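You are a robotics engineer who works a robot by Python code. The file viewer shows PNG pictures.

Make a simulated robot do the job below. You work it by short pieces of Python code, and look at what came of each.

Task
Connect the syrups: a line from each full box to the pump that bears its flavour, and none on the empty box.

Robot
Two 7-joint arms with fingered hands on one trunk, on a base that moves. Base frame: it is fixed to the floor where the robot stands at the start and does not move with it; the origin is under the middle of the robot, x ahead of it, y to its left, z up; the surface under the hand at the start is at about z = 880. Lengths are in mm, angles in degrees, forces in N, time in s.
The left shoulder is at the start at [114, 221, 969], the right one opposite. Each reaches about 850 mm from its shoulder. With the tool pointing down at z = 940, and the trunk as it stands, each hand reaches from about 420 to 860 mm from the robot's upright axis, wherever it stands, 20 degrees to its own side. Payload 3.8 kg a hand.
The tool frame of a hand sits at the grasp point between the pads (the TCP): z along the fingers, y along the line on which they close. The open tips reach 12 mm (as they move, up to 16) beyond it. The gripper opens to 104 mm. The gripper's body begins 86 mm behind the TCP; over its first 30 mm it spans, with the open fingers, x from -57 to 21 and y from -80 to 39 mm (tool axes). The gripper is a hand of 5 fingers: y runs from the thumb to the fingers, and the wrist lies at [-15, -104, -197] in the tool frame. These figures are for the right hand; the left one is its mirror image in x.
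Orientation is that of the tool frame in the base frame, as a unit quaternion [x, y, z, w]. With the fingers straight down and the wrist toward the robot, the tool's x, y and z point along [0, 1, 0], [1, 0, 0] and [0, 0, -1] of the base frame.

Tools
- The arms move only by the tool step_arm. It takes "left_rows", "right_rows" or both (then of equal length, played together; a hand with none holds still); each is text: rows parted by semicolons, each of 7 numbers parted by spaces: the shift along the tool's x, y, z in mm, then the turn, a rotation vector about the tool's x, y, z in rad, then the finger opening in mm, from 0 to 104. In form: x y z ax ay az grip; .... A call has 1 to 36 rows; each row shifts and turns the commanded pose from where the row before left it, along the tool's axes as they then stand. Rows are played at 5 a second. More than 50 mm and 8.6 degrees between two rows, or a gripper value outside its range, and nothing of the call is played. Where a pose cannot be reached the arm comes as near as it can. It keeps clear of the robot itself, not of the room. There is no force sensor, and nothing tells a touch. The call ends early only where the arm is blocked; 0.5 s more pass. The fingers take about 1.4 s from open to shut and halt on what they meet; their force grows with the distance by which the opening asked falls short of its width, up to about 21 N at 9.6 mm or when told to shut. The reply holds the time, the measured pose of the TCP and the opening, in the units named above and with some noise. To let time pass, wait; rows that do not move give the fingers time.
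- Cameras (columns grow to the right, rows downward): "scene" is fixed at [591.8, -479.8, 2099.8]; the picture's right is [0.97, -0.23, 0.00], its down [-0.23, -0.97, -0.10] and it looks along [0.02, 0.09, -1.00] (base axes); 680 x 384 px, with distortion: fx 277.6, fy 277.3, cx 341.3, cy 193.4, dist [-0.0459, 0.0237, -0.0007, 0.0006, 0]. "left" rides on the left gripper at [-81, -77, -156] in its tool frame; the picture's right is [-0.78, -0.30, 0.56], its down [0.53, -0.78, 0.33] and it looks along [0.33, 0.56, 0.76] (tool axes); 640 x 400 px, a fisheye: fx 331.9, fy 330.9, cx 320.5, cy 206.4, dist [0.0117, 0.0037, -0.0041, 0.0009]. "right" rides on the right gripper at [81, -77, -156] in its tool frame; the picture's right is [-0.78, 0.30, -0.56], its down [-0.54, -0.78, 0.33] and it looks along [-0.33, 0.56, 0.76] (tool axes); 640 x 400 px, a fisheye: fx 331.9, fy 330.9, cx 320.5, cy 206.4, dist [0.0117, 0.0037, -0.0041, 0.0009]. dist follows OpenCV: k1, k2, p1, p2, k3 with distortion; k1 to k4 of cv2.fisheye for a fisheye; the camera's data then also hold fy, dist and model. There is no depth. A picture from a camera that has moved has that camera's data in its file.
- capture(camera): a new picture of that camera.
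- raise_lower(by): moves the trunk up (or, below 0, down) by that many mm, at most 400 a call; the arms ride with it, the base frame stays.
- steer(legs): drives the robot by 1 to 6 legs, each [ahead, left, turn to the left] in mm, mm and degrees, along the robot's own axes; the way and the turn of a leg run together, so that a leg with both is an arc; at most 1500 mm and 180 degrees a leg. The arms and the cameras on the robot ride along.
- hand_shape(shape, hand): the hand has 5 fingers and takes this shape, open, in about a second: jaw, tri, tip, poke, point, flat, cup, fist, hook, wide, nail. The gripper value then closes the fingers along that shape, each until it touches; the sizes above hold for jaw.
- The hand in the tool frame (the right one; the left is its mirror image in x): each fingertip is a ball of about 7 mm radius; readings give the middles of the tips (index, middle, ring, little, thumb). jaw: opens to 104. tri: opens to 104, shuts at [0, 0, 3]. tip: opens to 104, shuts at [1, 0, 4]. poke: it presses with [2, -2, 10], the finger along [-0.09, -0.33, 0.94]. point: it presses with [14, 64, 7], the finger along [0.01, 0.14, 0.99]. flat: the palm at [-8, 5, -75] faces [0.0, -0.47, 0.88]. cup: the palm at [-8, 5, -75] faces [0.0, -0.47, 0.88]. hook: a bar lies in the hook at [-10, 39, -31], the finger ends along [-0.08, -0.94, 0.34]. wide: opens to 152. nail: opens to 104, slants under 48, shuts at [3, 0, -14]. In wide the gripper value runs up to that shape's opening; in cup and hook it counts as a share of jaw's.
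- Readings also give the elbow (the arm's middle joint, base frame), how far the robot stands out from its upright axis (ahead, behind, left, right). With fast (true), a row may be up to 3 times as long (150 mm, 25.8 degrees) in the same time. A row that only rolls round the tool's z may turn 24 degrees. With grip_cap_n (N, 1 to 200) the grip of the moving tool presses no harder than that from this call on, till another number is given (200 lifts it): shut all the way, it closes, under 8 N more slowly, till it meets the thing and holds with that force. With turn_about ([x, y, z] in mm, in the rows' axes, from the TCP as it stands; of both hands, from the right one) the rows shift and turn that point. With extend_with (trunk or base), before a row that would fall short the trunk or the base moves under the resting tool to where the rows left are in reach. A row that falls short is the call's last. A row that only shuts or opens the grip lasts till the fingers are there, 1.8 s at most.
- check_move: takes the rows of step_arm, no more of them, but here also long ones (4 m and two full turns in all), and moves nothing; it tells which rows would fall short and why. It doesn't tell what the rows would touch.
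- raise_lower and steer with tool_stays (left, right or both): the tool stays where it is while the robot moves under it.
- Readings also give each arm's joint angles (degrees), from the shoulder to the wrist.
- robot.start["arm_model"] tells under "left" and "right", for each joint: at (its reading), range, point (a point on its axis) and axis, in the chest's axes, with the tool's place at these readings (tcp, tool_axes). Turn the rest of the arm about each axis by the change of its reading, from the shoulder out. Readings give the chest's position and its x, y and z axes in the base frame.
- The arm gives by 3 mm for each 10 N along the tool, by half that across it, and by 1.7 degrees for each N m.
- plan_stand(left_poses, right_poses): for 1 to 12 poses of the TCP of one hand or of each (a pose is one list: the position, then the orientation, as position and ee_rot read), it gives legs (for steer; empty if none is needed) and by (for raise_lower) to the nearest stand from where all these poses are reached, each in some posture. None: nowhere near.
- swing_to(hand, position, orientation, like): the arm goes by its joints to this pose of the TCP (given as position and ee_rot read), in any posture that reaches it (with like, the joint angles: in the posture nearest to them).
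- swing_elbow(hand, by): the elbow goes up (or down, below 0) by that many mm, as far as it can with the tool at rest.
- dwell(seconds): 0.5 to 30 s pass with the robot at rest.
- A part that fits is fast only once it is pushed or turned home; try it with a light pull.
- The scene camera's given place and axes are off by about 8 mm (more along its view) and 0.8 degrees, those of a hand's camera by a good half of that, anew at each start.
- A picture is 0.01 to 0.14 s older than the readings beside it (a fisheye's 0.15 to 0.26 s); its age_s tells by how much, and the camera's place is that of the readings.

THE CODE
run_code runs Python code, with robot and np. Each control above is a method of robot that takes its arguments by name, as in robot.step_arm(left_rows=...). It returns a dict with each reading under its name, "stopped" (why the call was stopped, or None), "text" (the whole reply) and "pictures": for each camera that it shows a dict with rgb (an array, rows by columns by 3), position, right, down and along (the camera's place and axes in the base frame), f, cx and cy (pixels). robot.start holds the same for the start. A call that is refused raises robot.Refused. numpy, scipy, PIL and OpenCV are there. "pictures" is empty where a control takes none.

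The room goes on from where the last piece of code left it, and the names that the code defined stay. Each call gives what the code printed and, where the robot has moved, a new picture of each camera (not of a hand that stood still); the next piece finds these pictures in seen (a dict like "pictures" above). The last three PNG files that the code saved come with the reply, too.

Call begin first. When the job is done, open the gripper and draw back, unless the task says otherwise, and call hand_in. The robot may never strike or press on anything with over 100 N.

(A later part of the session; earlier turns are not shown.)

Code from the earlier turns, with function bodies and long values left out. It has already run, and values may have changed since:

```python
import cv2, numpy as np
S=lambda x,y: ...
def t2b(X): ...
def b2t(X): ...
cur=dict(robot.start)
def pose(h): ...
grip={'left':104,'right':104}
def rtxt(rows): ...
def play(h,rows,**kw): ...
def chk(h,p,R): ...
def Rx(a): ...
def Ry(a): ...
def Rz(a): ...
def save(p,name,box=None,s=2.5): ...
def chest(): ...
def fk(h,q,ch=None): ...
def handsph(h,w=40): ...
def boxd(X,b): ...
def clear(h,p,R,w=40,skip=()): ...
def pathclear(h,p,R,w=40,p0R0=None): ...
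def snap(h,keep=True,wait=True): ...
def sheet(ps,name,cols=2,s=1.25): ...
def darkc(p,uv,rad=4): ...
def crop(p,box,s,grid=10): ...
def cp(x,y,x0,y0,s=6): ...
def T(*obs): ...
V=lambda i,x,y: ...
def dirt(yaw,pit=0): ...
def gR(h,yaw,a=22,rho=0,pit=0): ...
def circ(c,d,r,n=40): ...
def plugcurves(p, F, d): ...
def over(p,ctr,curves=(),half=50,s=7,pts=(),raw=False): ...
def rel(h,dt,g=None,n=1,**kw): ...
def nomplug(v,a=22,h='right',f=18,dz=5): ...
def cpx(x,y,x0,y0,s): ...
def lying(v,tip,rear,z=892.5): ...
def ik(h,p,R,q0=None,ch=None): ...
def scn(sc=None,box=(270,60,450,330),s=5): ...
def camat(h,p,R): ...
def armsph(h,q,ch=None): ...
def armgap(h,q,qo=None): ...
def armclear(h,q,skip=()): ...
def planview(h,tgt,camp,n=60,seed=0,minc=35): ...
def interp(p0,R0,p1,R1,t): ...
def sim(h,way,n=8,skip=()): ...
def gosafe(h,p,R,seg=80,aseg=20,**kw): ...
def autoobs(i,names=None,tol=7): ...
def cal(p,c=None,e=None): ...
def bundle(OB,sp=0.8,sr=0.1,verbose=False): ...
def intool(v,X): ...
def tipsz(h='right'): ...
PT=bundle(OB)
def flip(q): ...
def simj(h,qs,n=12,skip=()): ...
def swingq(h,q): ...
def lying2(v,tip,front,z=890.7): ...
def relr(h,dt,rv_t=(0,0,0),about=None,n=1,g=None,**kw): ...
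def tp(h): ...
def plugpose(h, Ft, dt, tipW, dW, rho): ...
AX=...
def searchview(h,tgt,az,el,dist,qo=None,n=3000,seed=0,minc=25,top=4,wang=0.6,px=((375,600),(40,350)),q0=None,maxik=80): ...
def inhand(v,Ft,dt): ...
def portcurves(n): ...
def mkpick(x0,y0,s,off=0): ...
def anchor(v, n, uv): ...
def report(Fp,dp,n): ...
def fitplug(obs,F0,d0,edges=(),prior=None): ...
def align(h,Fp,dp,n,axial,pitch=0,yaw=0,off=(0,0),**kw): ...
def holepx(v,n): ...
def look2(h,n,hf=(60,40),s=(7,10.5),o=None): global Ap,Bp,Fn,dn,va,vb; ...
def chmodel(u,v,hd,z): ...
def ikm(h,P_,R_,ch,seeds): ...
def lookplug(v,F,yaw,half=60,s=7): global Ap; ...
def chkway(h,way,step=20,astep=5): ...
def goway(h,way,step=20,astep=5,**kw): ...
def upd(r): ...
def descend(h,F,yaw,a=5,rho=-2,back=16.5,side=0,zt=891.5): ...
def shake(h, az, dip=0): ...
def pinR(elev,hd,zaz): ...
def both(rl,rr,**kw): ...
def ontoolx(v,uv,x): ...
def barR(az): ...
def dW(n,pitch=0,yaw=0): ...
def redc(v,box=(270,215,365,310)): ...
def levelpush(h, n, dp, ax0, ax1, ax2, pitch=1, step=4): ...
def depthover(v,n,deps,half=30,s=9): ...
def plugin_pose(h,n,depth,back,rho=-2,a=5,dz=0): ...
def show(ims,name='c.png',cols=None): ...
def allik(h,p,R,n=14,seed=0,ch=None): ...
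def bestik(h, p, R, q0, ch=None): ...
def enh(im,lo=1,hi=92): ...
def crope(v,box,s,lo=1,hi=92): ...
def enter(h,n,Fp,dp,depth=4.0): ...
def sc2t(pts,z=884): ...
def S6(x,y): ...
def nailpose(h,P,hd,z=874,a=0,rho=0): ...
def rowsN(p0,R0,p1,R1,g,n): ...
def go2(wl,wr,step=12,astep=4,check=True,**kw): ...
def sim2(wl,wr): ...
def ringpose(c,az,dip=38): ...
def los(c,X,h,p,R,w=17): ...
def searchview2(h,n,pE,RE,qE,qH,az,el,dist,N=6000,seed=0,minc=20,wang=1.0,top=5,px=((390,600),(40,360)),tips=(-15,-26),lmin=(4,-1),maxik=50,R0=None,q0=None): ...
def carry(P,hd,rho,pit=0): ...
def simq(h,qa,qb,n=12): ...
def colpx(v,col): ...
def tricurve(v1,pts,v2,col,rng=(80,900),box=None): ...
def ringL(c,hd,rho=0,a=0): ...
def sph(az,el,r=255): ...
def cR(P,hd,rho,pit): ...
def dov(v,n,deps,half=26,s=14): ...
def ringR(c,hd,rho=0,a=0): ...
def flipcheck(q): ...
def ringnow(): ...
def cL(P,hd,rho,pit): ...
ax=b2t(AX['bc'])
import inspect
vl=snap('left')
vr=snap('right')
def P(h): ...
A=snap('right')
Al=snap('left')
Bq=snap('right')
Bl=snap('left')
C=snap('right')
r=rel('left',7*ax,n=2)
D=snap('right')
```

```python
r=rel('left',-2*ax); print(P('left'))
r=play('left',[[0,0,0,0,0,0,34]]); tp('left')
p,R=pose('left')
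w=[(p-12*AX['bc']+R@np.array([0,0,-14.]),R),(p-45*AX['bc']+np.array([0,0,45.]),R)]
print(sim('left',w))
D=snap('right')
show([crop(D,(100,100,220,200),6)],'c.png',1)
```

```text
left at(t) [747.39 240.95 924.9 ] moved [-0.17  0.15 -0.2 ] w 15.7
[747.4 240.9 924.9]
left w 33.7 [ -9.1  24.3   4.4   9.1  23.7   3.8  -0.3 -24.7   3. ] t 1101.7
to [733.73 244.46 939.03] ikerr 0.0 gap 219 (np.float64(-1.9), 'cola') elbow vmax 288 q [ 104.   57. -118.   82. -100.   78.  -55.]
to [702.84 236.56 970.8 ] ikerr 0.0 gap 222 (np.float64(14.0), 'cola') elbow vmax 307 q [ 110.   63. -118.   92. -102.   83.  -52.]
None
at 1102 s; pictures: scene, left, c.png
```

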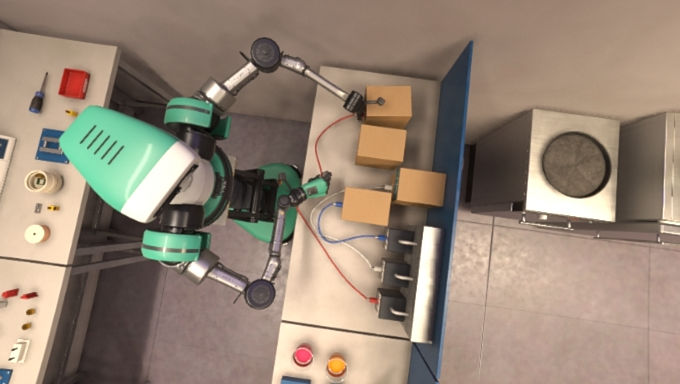

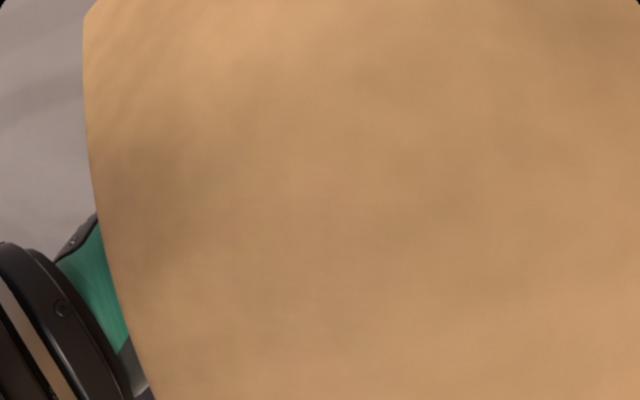

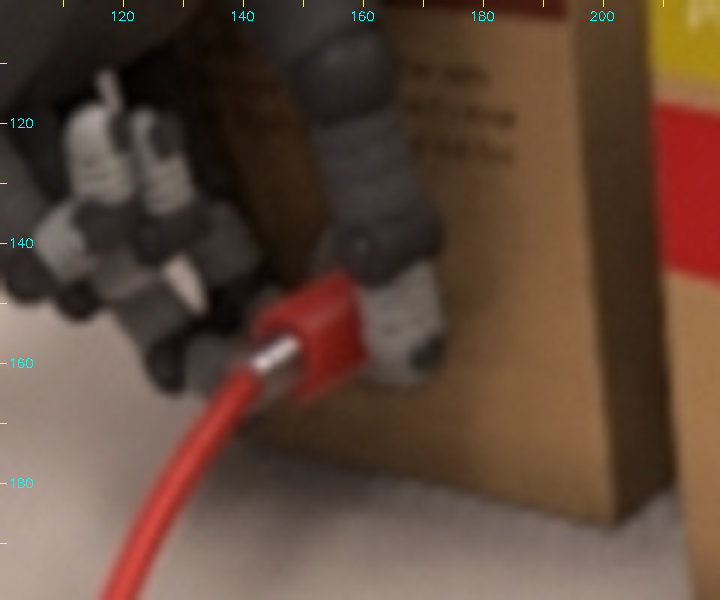

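```python
r=goway('left',w,step=8)
p,R=pose('left'); print(P('left'))
w2=[(p-25*AX['bc']+np.array([0,0,20.]),R)]
sim('left',w2)
D=snap('right'); Dl=snap('left')
show([crop(D,(100,100,220,200),6),Dl['rgb']],'c.png',1)
```

```text
left at [703.96 234.66 971.1 ] err [ 1.12 -1.89  0.3 ] ang 0.11 elbow [ 369.83  305.1  1258.5 ] q [109.3, 63.3, -116.9, 92.6, -102.2, 83.6, -51.7]
[704.  234.7 971.1]
to [679.12 231.83 991.1 ] ikerr 0.0 gap 217 (np.float64(43.2), 'cola') elbow vmax 318 q [ 112.   68. -116.   99. -103.   87.  -50.]
at 1105 s; pictures: scene, left, c.png
```

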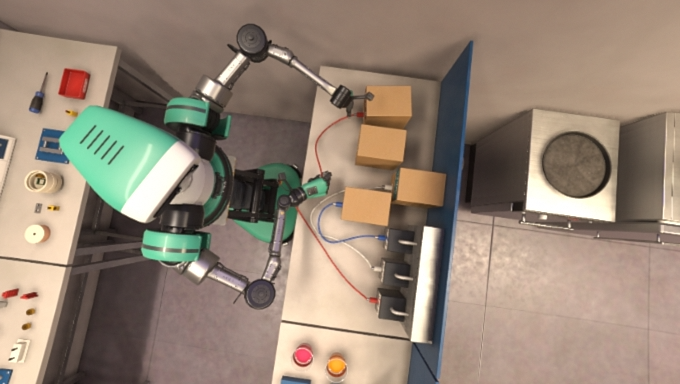

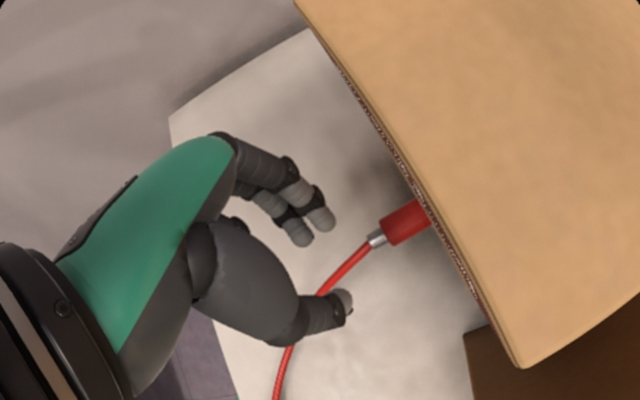

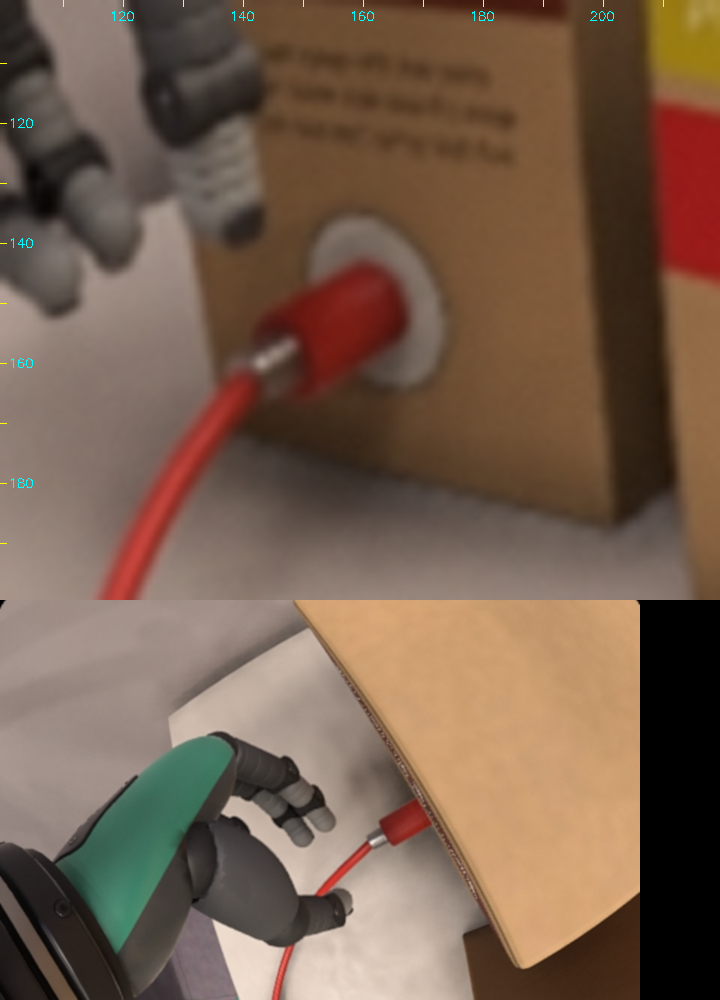

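```python
w2=[(p-14*AX['bc']+np.array([0,0,0.]),R)]
r=goway('left',w2,step=8)
Dl=snap('left')
show([crop(Dl,(330,160,470,280),7)],'c.png',1)
```

```text
left at [687.18 234.01 972.1 ] err [-2.87  0.93  1.  ] ang 0.11 elbow [ 360.17  312.1  1257.5 ] q [110.0, 66.0, -116.9, 96.7, -103.3, 84.5, -50.4]
at 1107 s; pictures: scene, left, c.png
```

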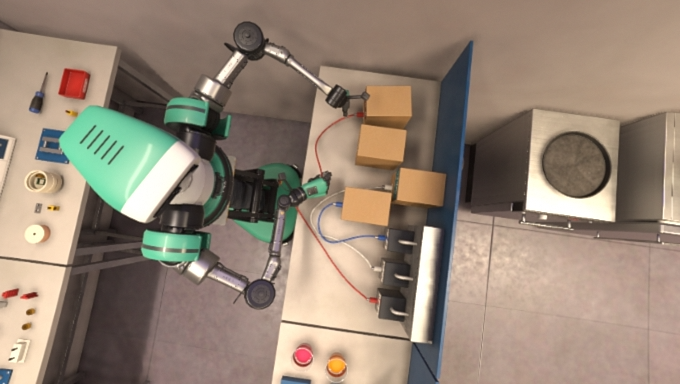

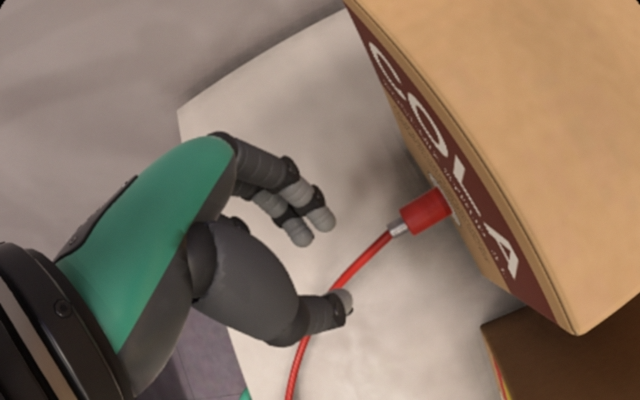

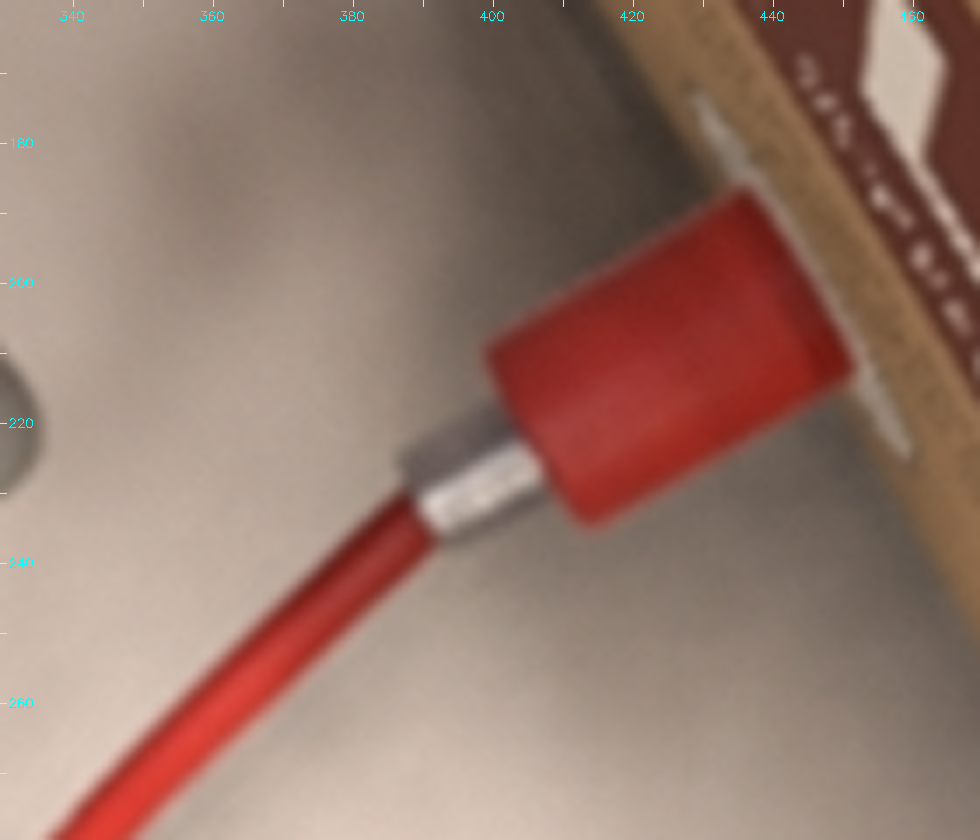

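```python
scn(box=(260,70,440,330),s=5)
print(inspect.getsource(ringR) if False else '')
print(ringnow())
p,R=pose('right'); print(b2t(p), np.round([b2t(R[:,i]) for i in range(3)],2))
```

```text
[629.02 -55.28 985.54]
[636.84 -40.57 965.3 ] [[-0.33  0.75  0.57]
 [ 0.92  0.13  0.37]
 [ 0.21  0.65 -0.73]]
at 1107 s; pictures: s.png
```

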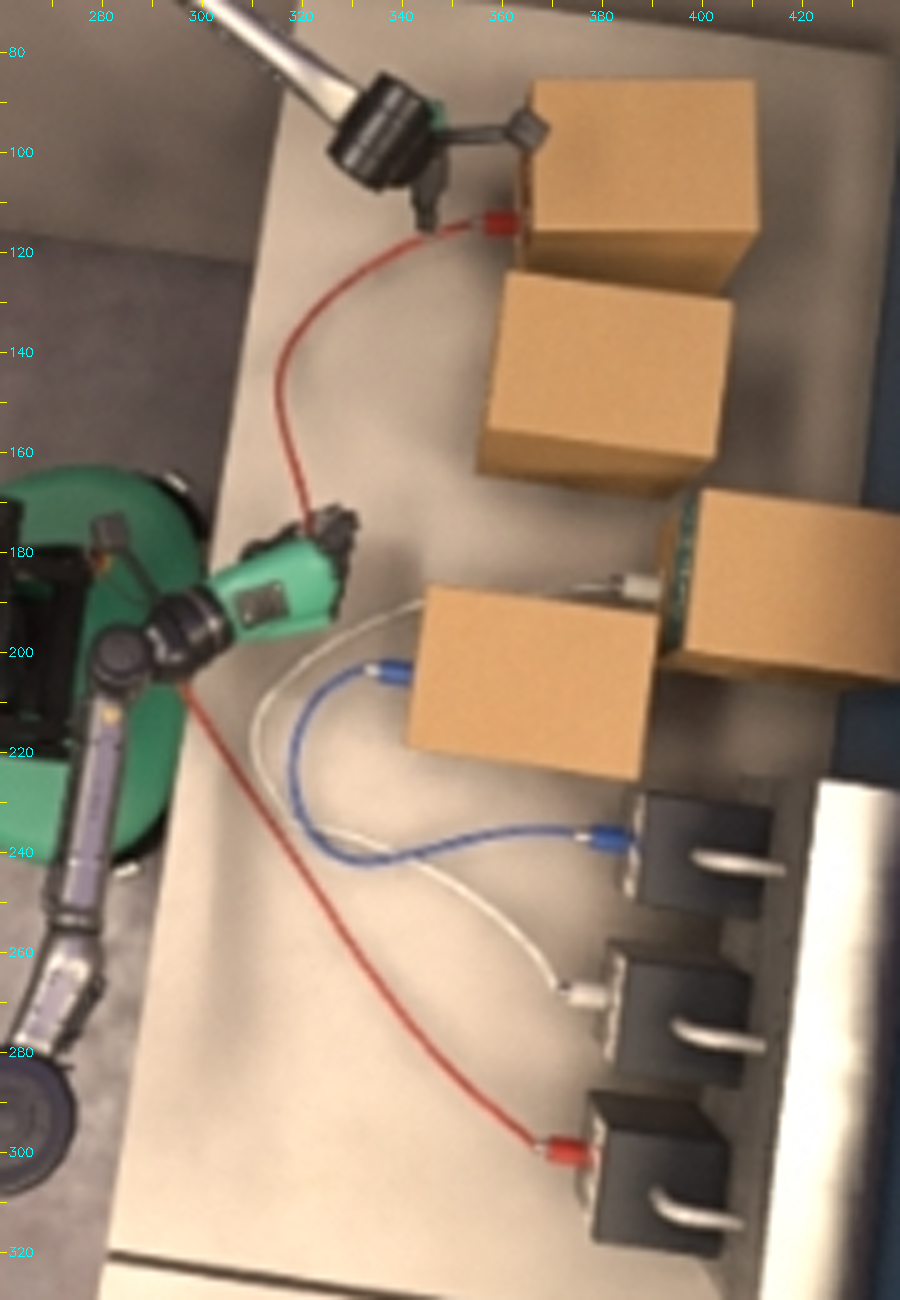

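```python
pl,Rl=pose('left')
wl=[(t2b(np.array([640,200,1090.])),Rl)]
sim('left',wl)
p,R=pose('right')
wr=[(p+t2b(np.array([35,35,-10.])),R),(p+t2b(np.array([55,55,-30.])),R),(p+t2b(np.array([55,55,-48.])),R)]
sim('right',wr)
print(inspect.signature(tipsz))
print([k for k in cur.keys()][:60])
```

```text
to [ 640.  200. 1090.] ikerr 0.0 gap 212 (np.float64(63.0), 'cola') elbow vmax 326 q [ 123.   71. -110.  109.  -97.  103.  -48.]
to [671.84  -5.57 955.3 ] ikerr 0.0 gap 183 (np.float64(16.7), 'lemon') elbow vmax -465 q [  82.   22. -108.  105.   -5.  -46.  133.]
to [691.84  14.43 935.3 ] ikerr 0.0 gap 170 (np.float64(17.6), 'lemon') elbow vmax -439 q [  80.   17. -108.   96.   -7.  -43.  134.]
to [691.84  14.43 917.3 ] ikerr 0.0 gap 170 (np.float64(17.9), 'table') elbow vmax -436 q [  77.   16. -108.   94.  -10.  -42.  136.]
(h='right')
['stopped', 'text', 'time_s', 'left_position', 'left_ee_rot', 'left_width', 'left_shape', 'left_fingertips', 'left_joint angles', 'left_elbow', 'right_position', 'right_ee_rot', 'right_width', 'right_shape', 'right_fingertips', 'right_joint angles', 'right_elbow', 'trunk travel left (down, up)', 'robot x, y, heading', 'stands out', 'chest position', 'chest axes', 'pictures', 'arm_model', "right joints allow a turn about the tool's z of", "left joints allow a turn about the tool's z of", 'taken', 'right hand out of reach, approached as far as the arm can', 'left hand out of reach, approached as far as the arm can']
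at 1107 s; pictures: none, as the robot has not moved
```

```python
r=goway('left',[(t2b(np.array([660,215,1060.])),Rl)],step=15)
r=goway('right',wr[:2],step=6)
scn(box=(260,70,440,330),s=4)
```

```text
left at [ 661.29  216.35 1059.1 ] err [ 1.29  1.35 -0.9 ] ang 0.26 elbow [ 334.38  321.81 1271.9 ] q [117.6, 70.2, -111.3, 104.6, -100.0, 97.1, -49.9]
right at [692.83  14.77 936.2 ] err [0.99 0.34 0.9 ] ang 0.41 elbow [ 507.35 -443.54 1150.5 ] q [78.7, 16.9, -107.6, 95.6, -7.9, -42.3, 134.5]
at 1112 s; pictures: scene, right, left, s.png
```

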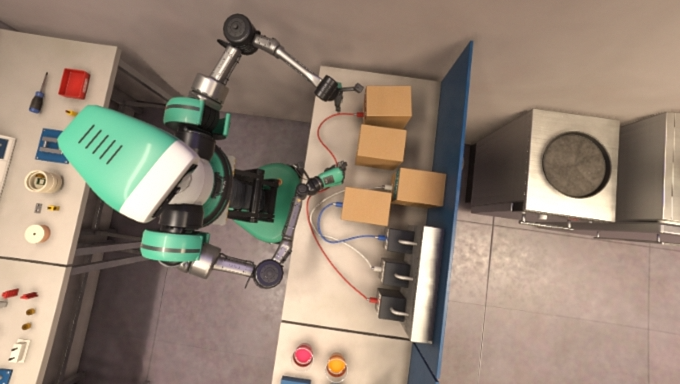

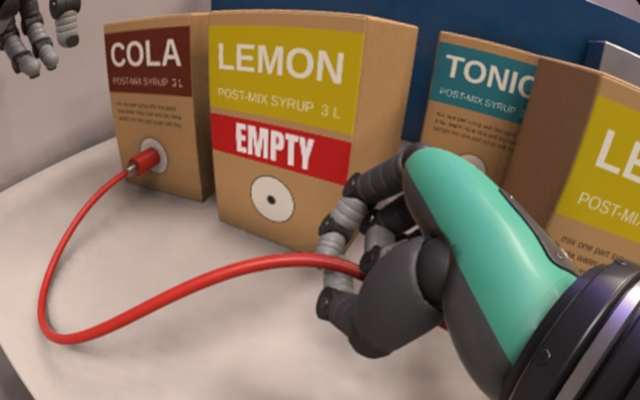

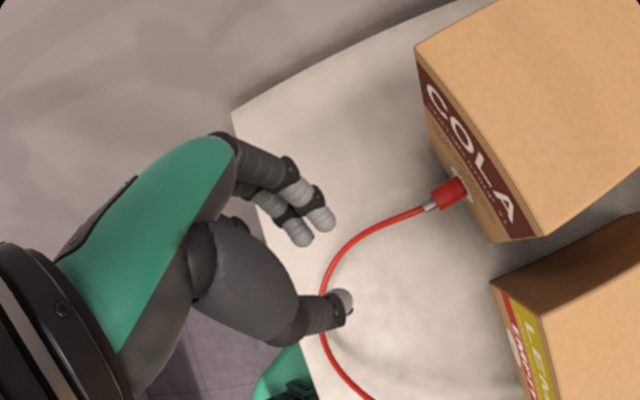

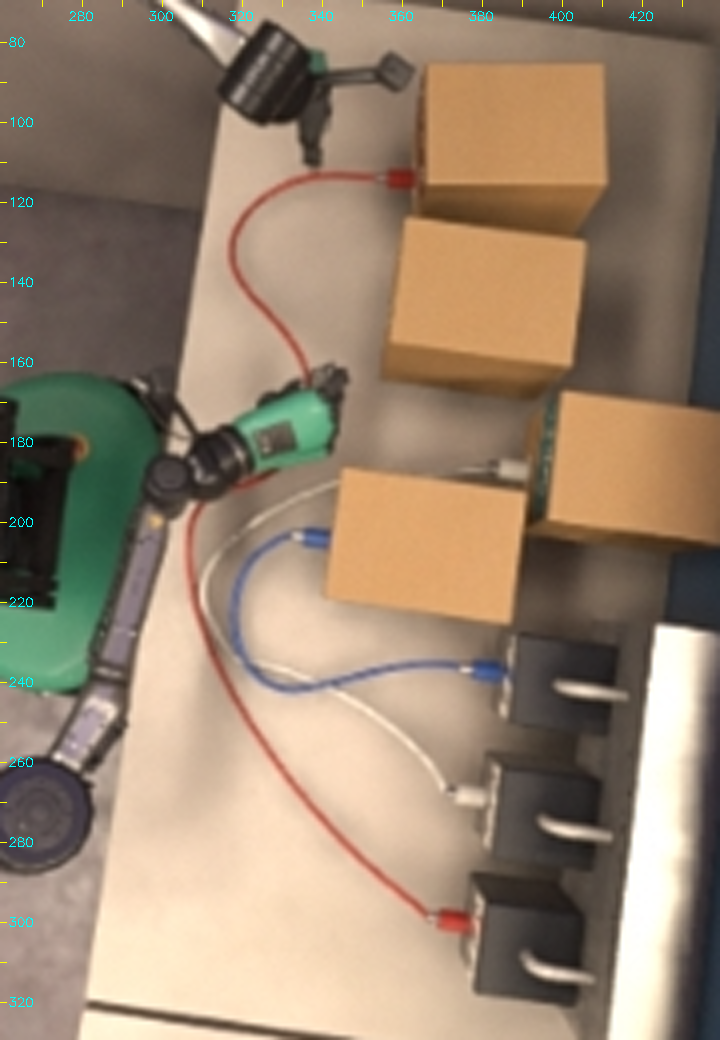

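```python
r=goway('right',[(p+t2b(np.array([55,55,-52.])),R)],step=6)
print(tipsz('right'))
r=play('right',[[0,0,0,0,0,0,30],[0,0,0,0,0,0,50],[0,0,0,0,0,0,70],[0,0,0,0,0,0,70]])
tp('right'); print(tipsz('right'))
v=snap('right')
scn(box=(260,70,440,330),s=4)
```

```text
right at [692.54  15.51 913.1 ] err [ 0.7   1.09 -0.2 ] ang 0.30 elbow [ 499.62 -437.08 1141.2 ] q [76.4, 15.6, -108.9, 92.6, -11.2, -41.6, 136.8]
[927.54 950.44 922.73]
right w 70.1 [ -0.3  42.    3.4  -8.4  -3.4 -46.9  -1.8 -42.8   1. ] t 1118.1
[926.67 941.86 895.61]
at 1119 s; pictures: scene, right, s.png
```

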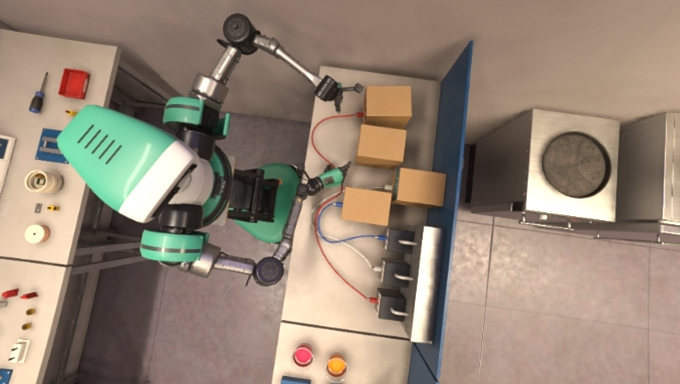

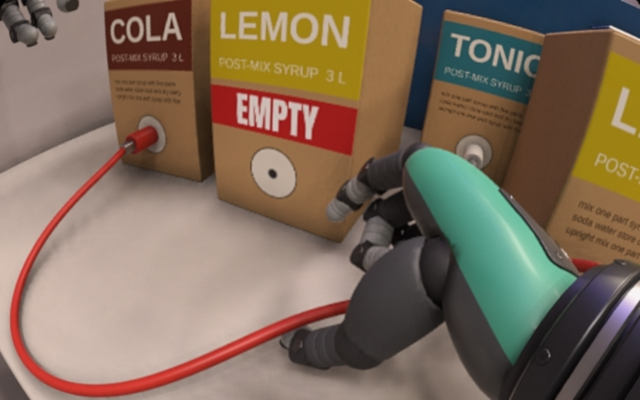

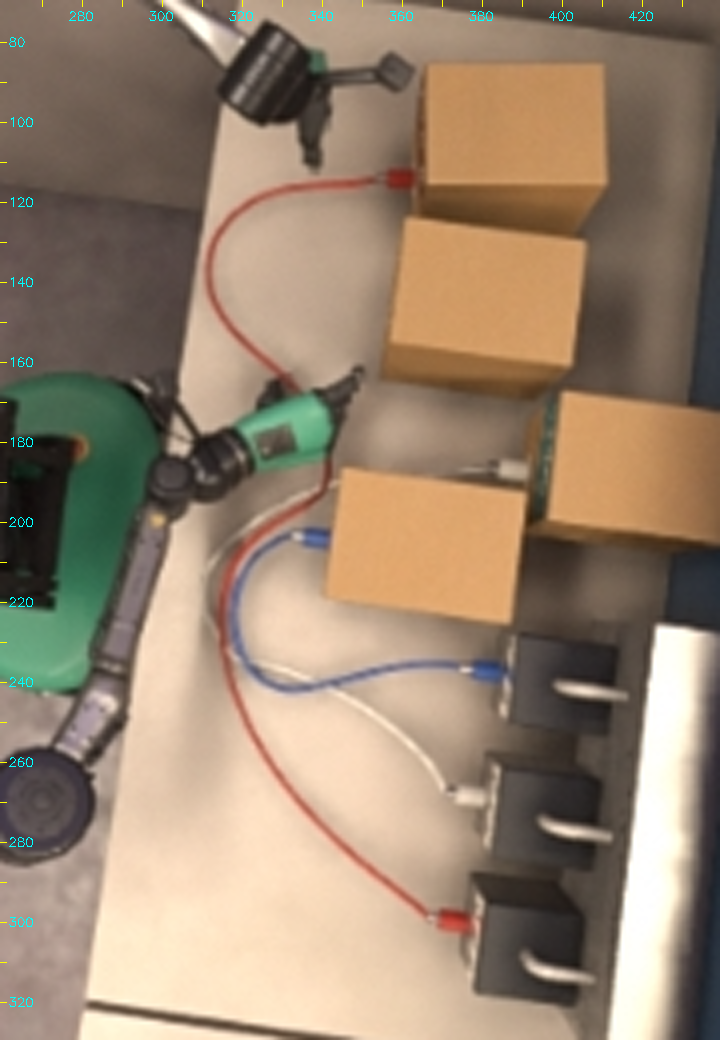

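```python
p,R=pose('right')
wr=[(p+R@np.array([0,-8,-15.])+t2b(np.array([-5,0,0.])),R),(p+R@np.array([0,-14,-45.])+t2b(np.array([-8,0,12.])),R)]
sim('right',wr)
r=goway('right',wr,step=6)
v=snap('right')
scn(box=(260,70,440,330),s=4)
```

```text
to [677.16   4.5  921.38] ikerr 0.0 gap 204 (np.float64(14.9), 'table') elbow vmax -435 q [  77.   18. -109.   98.  -11.  -44.  136.]
to [662.36 -15.68 953.12] ikerr 0.0 gap 206 (np.float64(17.3), 'lemon') elbow vmax -452 q [  81.   24. -109.  107.   -7.  -47.  134.]
right at [662.64 -15.99 952.3 ] err [ 0.29 -0.31 -0.82] ang 0.11 elbow [ 497.72 -472.3  1163.9 ] q [81.1, 23.9, -108.9, 107.5, -7.3, -47.0, 133.8]
at 1122 s; pictures: scene, right, s.png
```

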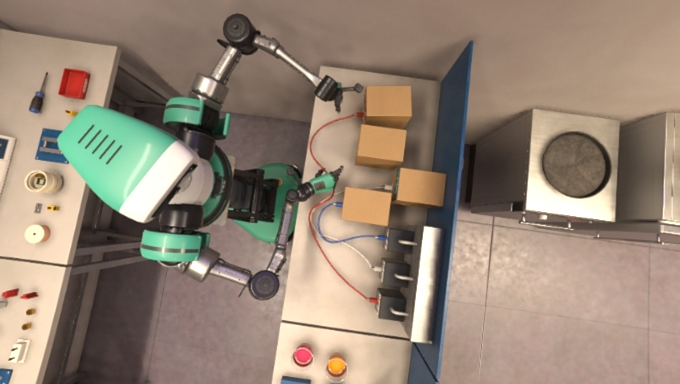

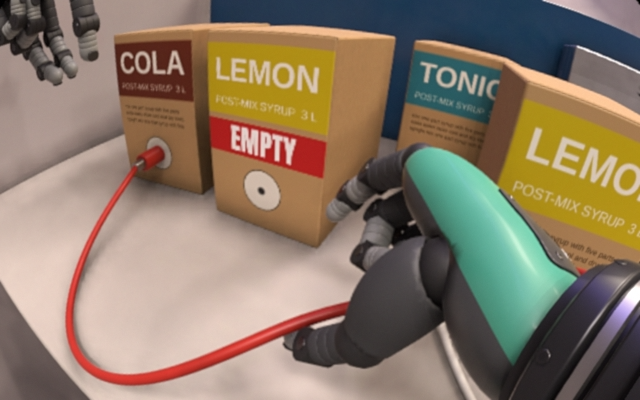

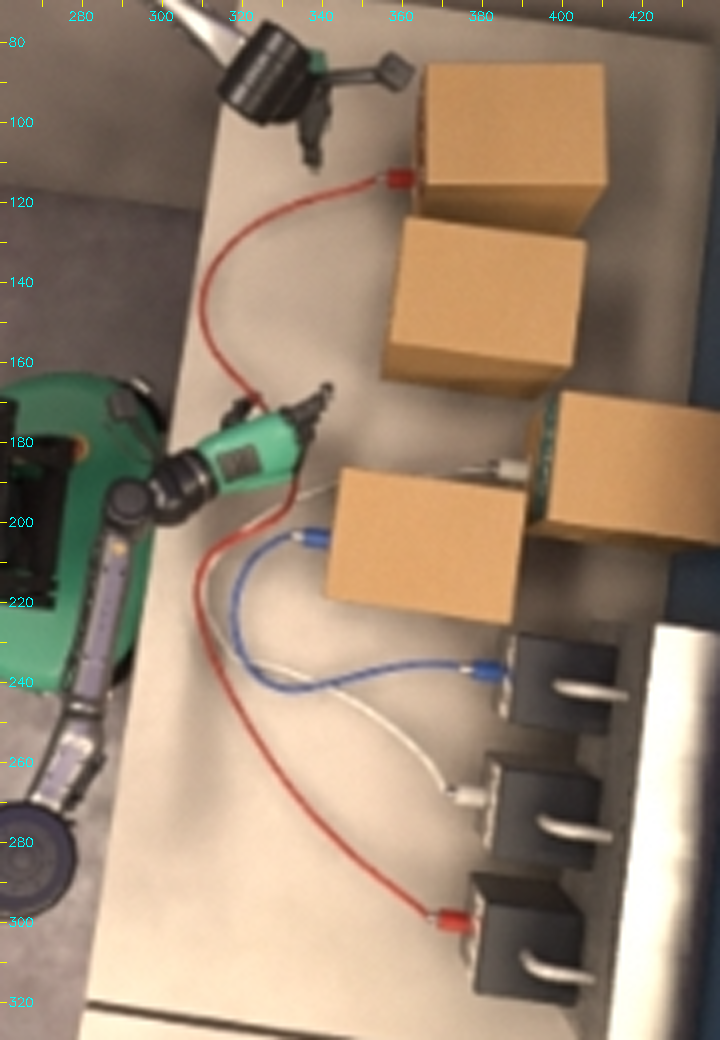

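```python
wr=[(t2b(np.array([690,15,935.])),R),(t2b(np.array([697,15,918.])),R)]
sim('right',wr)
r=goway('right',wr,step=6)
r=play('right',[[0,0,0,0,0,0,88],[0,0,0,0,0,0,104],[0,0,0,0,0,0,104]])
tp('right'); print(tipsz('right'))
v=snap('right')
scn(box=(280,100,400,260),s=5)
```

```text
to [690.  15. 935.] ikerr 0.0 gap 192 (np.float64(16.3), 'lemon') elbow vmax -439 q [  79.   17. -108.   96.   -7.  -43.  135.]
to [697.  15. 918.] ikerr 0.0 gap 193 (np.float64(15.6), 'lemon') elbow vmax -435 q [  77.   16. -108.   92.  -10.  -41.  136.]
right at [695.81  15.38 917.8 ] err [-1.19  0.38 -0.2 ] ang 0.00 elbow [ 500.66 -435.61 1140.5 ] q [76.8, 15.8, -108.0, 92.5, -10.0, -41.0, 135.6]
right w 93.8 [ -0.1  56.3   3.3  -8.4  -3.4 -46.9   1.5 -54.7   2. ] t 1131.0
[936.85 946.46 896.86]
at 1132 s; pictures: scene, right, s.png
```

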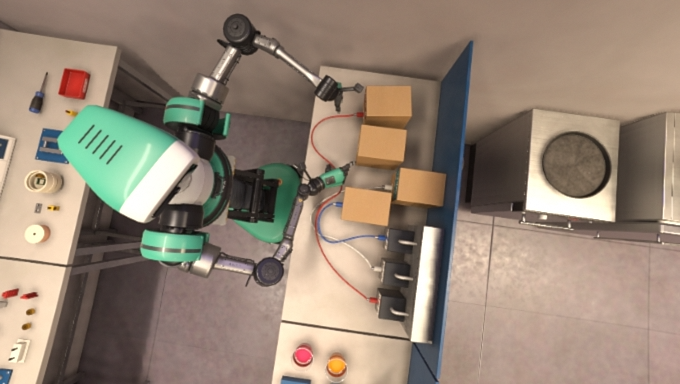

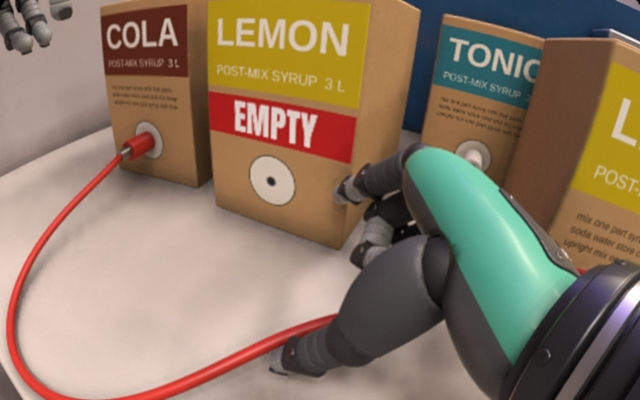

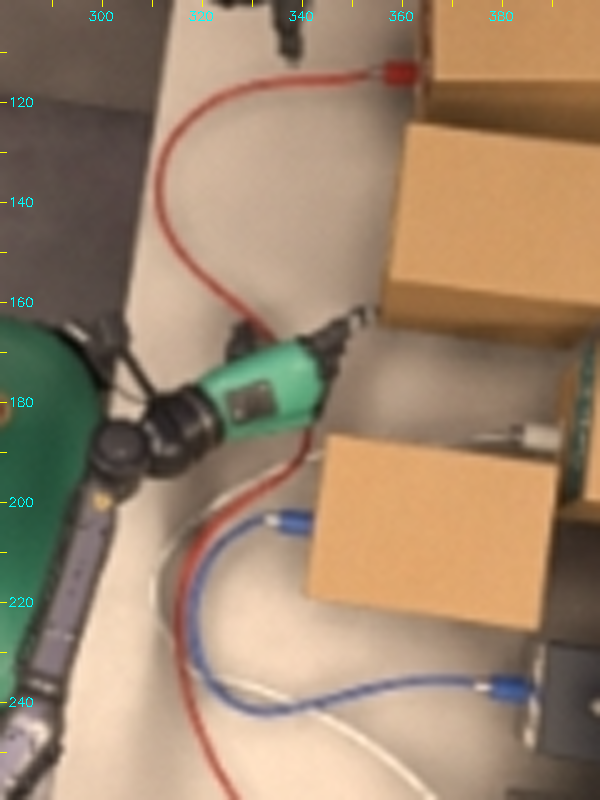

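```python
r=robot.dwell(seconds=0.5); upd(r); tp('right')
r=play('right',[[0,0,0,0,0,0,80]]); tp('right')
from scipy.spatial.transform import Rotation as Rot
pl,Rl=pose('left')
cam_t=np.array([-81,-77,-156.]); al=np.array([0.33,0.56,0.76])
print(b2t(pl+Rl@cam_t), b2t(Rl@al))
uax=t2b(np.array([1,0,0.]))
for ang in [-15,-25,-35]:
    R2=Rot.from_rotvec(np.radians(ang)*uax).as_matrix()@Rl
    p2=t2b(np.array([630,130,1060.]))
    print(ang,b2t(p2+R2@cam_t), b2t(R2@al))
    sim('left',[(p2,R2)])
```

```text
right w 91.2 [ -0.1  56.3   3.3  -8.4  -3.4 -46.9  -0.1 -56.    1.1] t 1134.3
right w 81.3 [  0.4  46.1   5.   -7.8  -4.2 -48.    0.6 -44.7   3.1] t 1135.7
[ 727.08  200.74 1238.43] [-0.28  0.26 -0.93]
-15 [ 695.72  161.59 1237.51] [-0.28  0.01 -0.96]
to [ 630.  130. 1060.] ikerr 0.0 gap 129 (np.float64(88.4), 'cola') elbow vmax 327 q [ 117.   73. -108.  113.  -87.   92.  -42.]
-25 [ 695.72  191.94 1229.32] [-0.28 -0.16 -0.95]
to [ 630.  130. 1060.] ikerr 0.0 gap 131 (np.float64(88.4), 'cola') elbow vmax 334 q [ 116.   77. -107.  111.  -81.   87.  -48.]
-35 [ 695.72  220.4  1215.99] [-0.28 -0.32 -0.91]
to [ 630.  130. 1060.] ikerr 0.0 gap 134 (np.float64(88.4), 'cola') elbow vmax 339 q [ 114.   80. -107.  108.  -73.   82.  -54.]
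at 1136 s; pictures: scene, right
```

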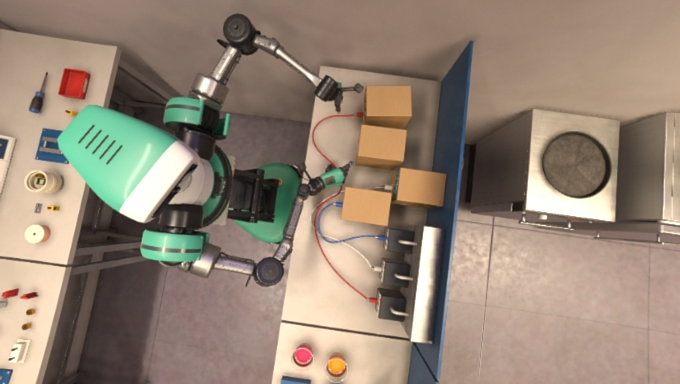

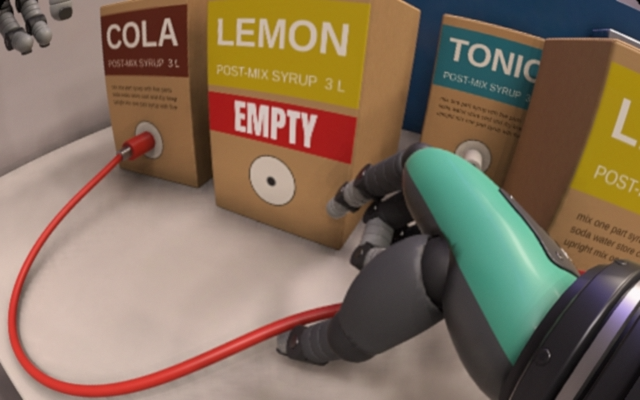

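```python
R2=Rot.from_rotvec(np.radians(-50)*uax).as_matrix()@Rl
p2=t2b(np.array([620,150,1040.]))
print(b2t(p2+R2@cam_t), b2t(R2@al))
sim('left',[(p2,R2)])
r=goway('left',[(p2,R2)],step=15)
v=snap('left')
show([v['rgb']],'c.png',1)
```

```text
[ 685.72  277.69 1167.28] [-0.28 -0.54 -0.79]
to [ 620.  150. 1040.] ikerr 0.0 gap 151 (np.float64(87.0), 'wall') elbow vmax 345 q [ 110.   86. -110.  102.  -60.   76.  -69.]
left at [ 619.67  149.82 1040.8 ] err [-0.33 -0.18  0.8 ] ang 0.25 elbow [ 263.69  346.08 1232.6 ] q [106.8, 86.5, -107.0, 102.7, -60.7, 76.0, -68.9]
at 1139 s; pictures: scene, left, c.png
```

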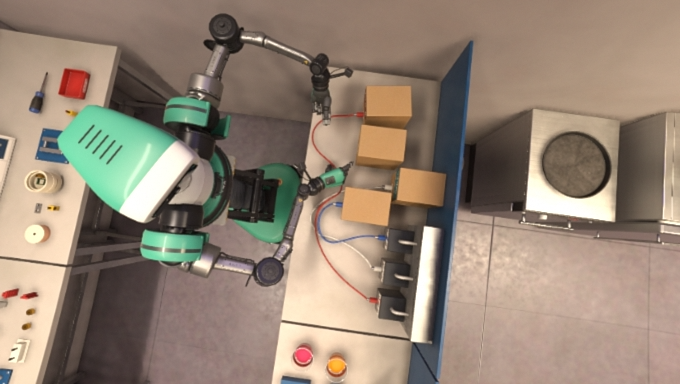

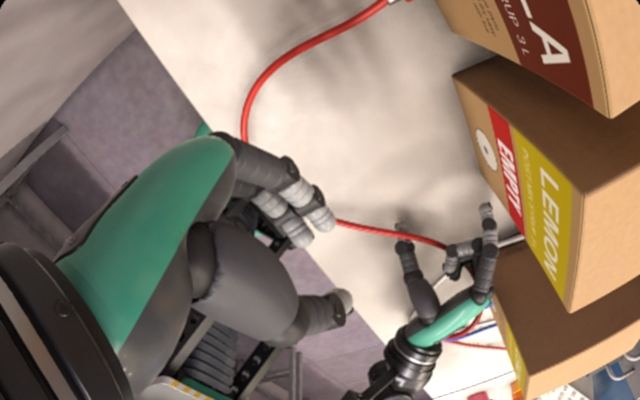

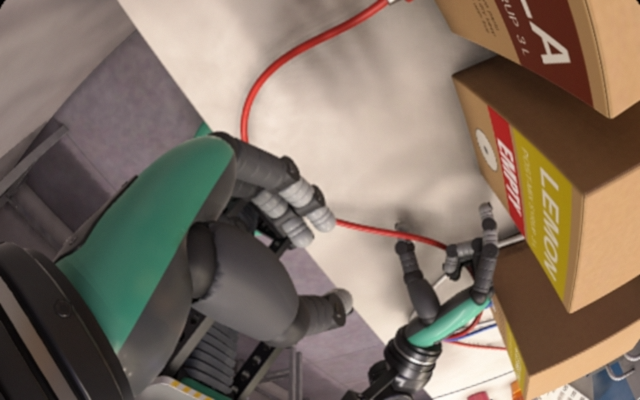

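```python
show([crop(v,(370,190,530,360),6)],'c.png',1)
```

```text
at 1139 s; pictures: c.png
```

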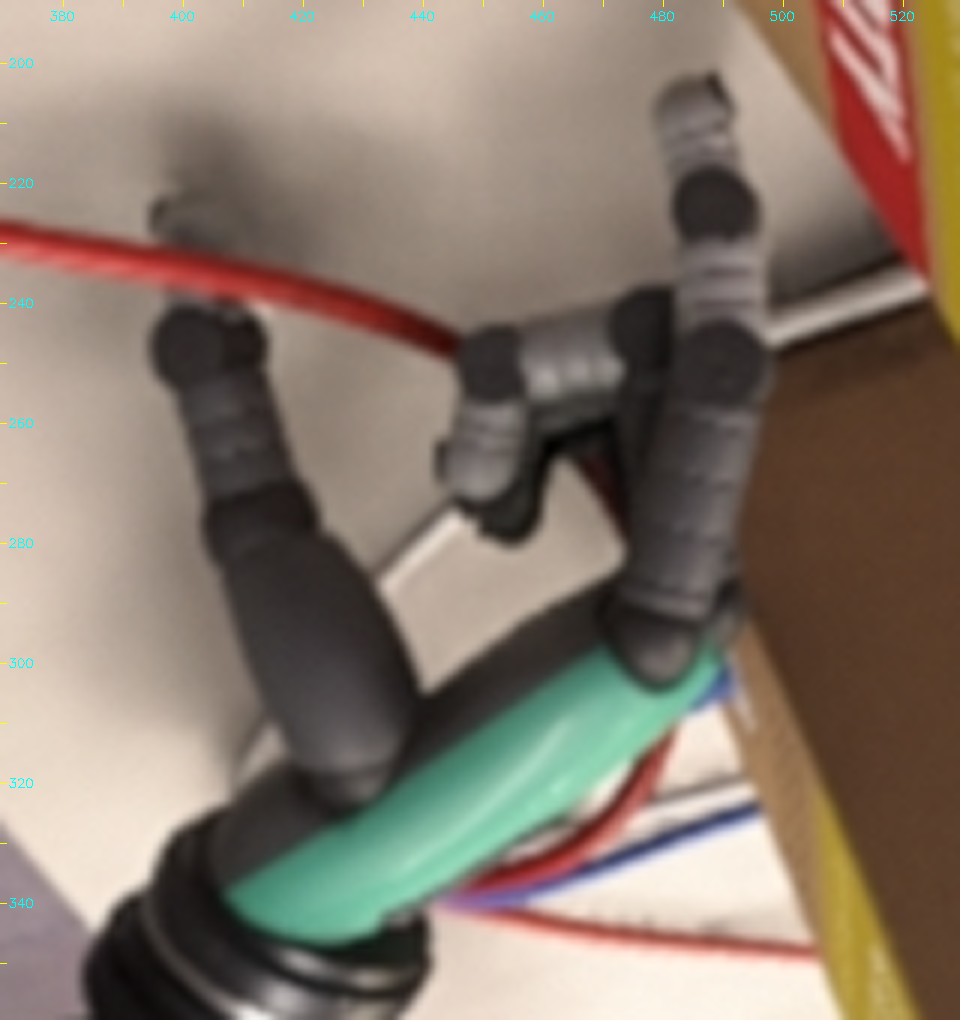

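```python
p,R=pose('right')
th=np.array([0,-45,3.])
tip=p+R@th
print(b2t(tip))
yax=R[:,1].copy(); yax[2]=0; yax/=np.linalg.norm(yax)
way=[]
for ang,d in [(-20,[-6,0,3]),(-40,[-10,0,3]),(-50,[-12,-3,3])]:
    R2=Rot.from_rotvec(np.radians(ang)*yax).as_matrix()@R
    p2=tip+t2b(np.array(d,float))-R2@th
    print(ang,b2t(p2),np.round(b2t(R2[:,2]),2), 'idx',b2t(p2+R2@np.array([0,46,5.])),'cam',b2t(p2+R2@np.array([81,-77,-156.])))
    way.append((p2,R2))
sim('right',way)
print(b2t(pose('left')[0]))
```

```text
[655.3   11.42 898.93]
-20 [689.    21.92 920.57] [ 0.25  0.36 -0.9 ] idx [731.61  35.57 932.38] cam [ 551.62   18.22 1054.51]
-40 [684.15  27.94 917.79] [ 0.3   0.04 -0.95] idx [726.25  45.14 926.31] cam [ 540.48   68.67 1038.32]
-50 [681.79  27.51 915.66] [ 0.32 -0.13 -0.94] idx [723.71  46.   922.11] cam [ 535.32   88.04 1023.86]
to [689.    21.92 920.57] ikerr 0.0 gap 105 (np.float64(18.8), 'table') elbow vmax -387 q [  89.    6. -114.   92.   14.  -52.  116.]
to [684.15  27.94 917.79] ikerr 0.0 gap 75 (np.float64(19.6), 'table') elbow vmax -327 q [  94.   -6. -117.   85.   32.  -61.   98.]
to [681.79  27.51 915.66] ikerr 0.0 gap 64 (np.float64(18.5), 'table') elbow vmax -298 q [  95.  -12. -118.   80.   38.  -66.   90.]
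[ 621.28  148.4  1038.3 ]
at 1139 s; pictures: none, as the robot has not moved
```

```python
pl2,Rl2=pose('left')
wl=[(t2b(np.array([655,165,1095.])),Rl2)]
sim('left',wl)
r=goway('left',wl,step=15)
sim('right',way[:2])
r=goway('right',way[:2],step=6,astep=4)
v=snap('left')
show([crop(v,(330,160,560,390),4)],'c.png',1)
```

```text
to [ 655.  165. 1095.] ikerr 0.0 gap 154 (np.float64(87.6), 'wall') elbow vmax 344 q [ 111.   80. -104.   92.  -58.   84.  -69.]
left at [ 654.37  165.18 1095.5 ] err [-0.63  0.18  0.5 ] ang 0.20 elbow [ 294.63  338.04 1254.3 ] q [109.2, 79.8, -103.2, 92.0, -57.8, 83.5, -69.4]
to [689.    21.92 920.57] ikerr 0.0 gap 145 (np.float64(18.7), 'table') elbow vmax -386 q [  88.    6. -115.   92.   13.  -52.  117.]
to [684.15  27.94 917.79] ikerr 0.0 gap 116 (np.float64(19.6), 'table') elbow vmax -326 q [  93.   -6. -117.   85.   31.  -61.   99.]
right at [685.06  27.75 918.9 ] err [ 0.91 -0.2   1.11] ang 0.38 elbow [ 511.74 -338.06 1205.3 ] q [89.4, -3.6, -112.0, 85.2, 28.4, -63.9, 93.4]
at 1144 s; pictures: scene, right, left, c.png
```

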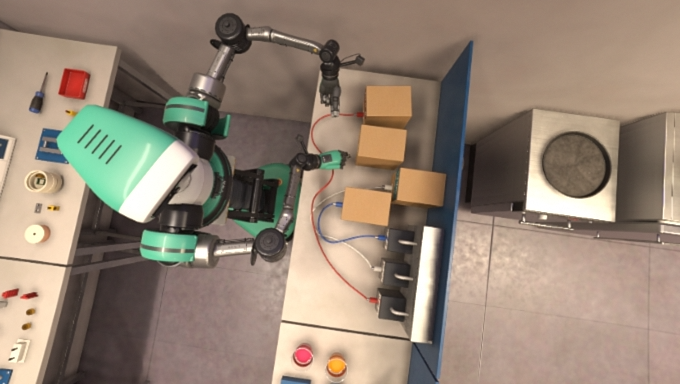

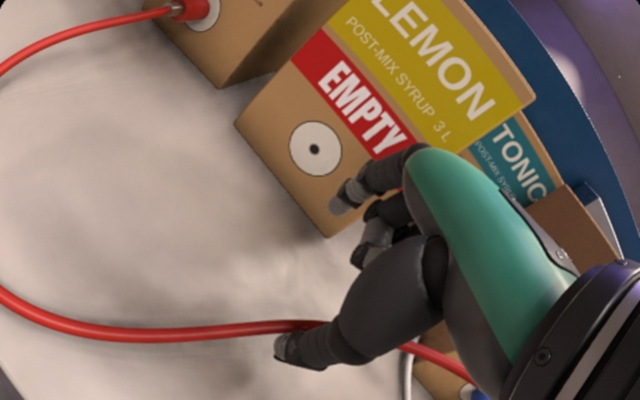

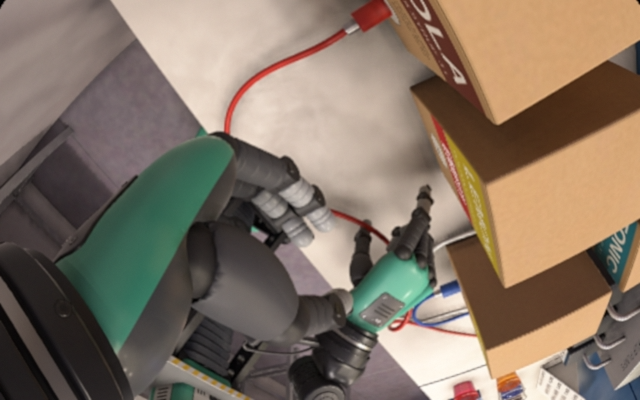

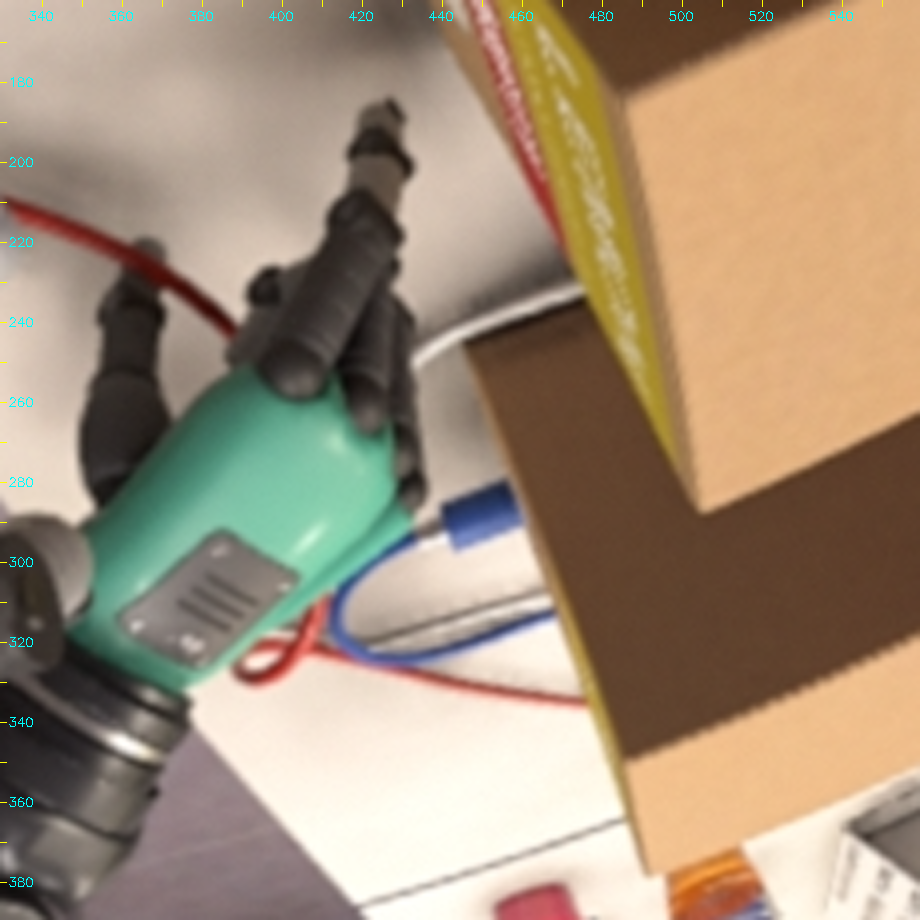

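```python
p,R=pose('right')
wr=[(p+t2b(np.array([-18,-14,0.])),R),(p+t2b(np.array([-24,-20,35.])),R)]
sim('right',wr)
r=goway('right',wr[:1],step=10)
v1=snap('right')
r=goway('right',wr[1:],step=18)
v=snap('left')
show([v1['rgb'],crop(v,(300,160,530,390),3)],'c.png',2)
```

```text
to [667.06  13.75 919.  ] ikerr 0.0 gap 117 (np.float64(20.8), 'table') elbow vmax -338 q [  90.   -1. -113.   91.   27.  -66.   96.]
to [661.06   7.75 954.  ] ikerr 0.0 gap 131 (np.float64(25.2), 'table') elbow vmax -351 q [  94.    1. -110.   96.   30.  -69.   94.]
right at [667.16  13.81 916.9 ] err [ 0.11  0.06 -2.1 ] ang 0.13 elbow [ 516.27 -357.11 1190.9 ] q [86.7, 0.2, -109.7, 91.2, 24.5, -67.8, 93.1]
right at [661.03   6.63 956.5 ] err [-0.03 -1.11  2.5 ] ang 0.13 elbow [ 517.46 -371.11 1207.7 ] q [89.8, 2.9, -106.2, 96.8, 27.9, -71.1, 90.6]
at 1147 s; pictures: scene, right, c.png
```

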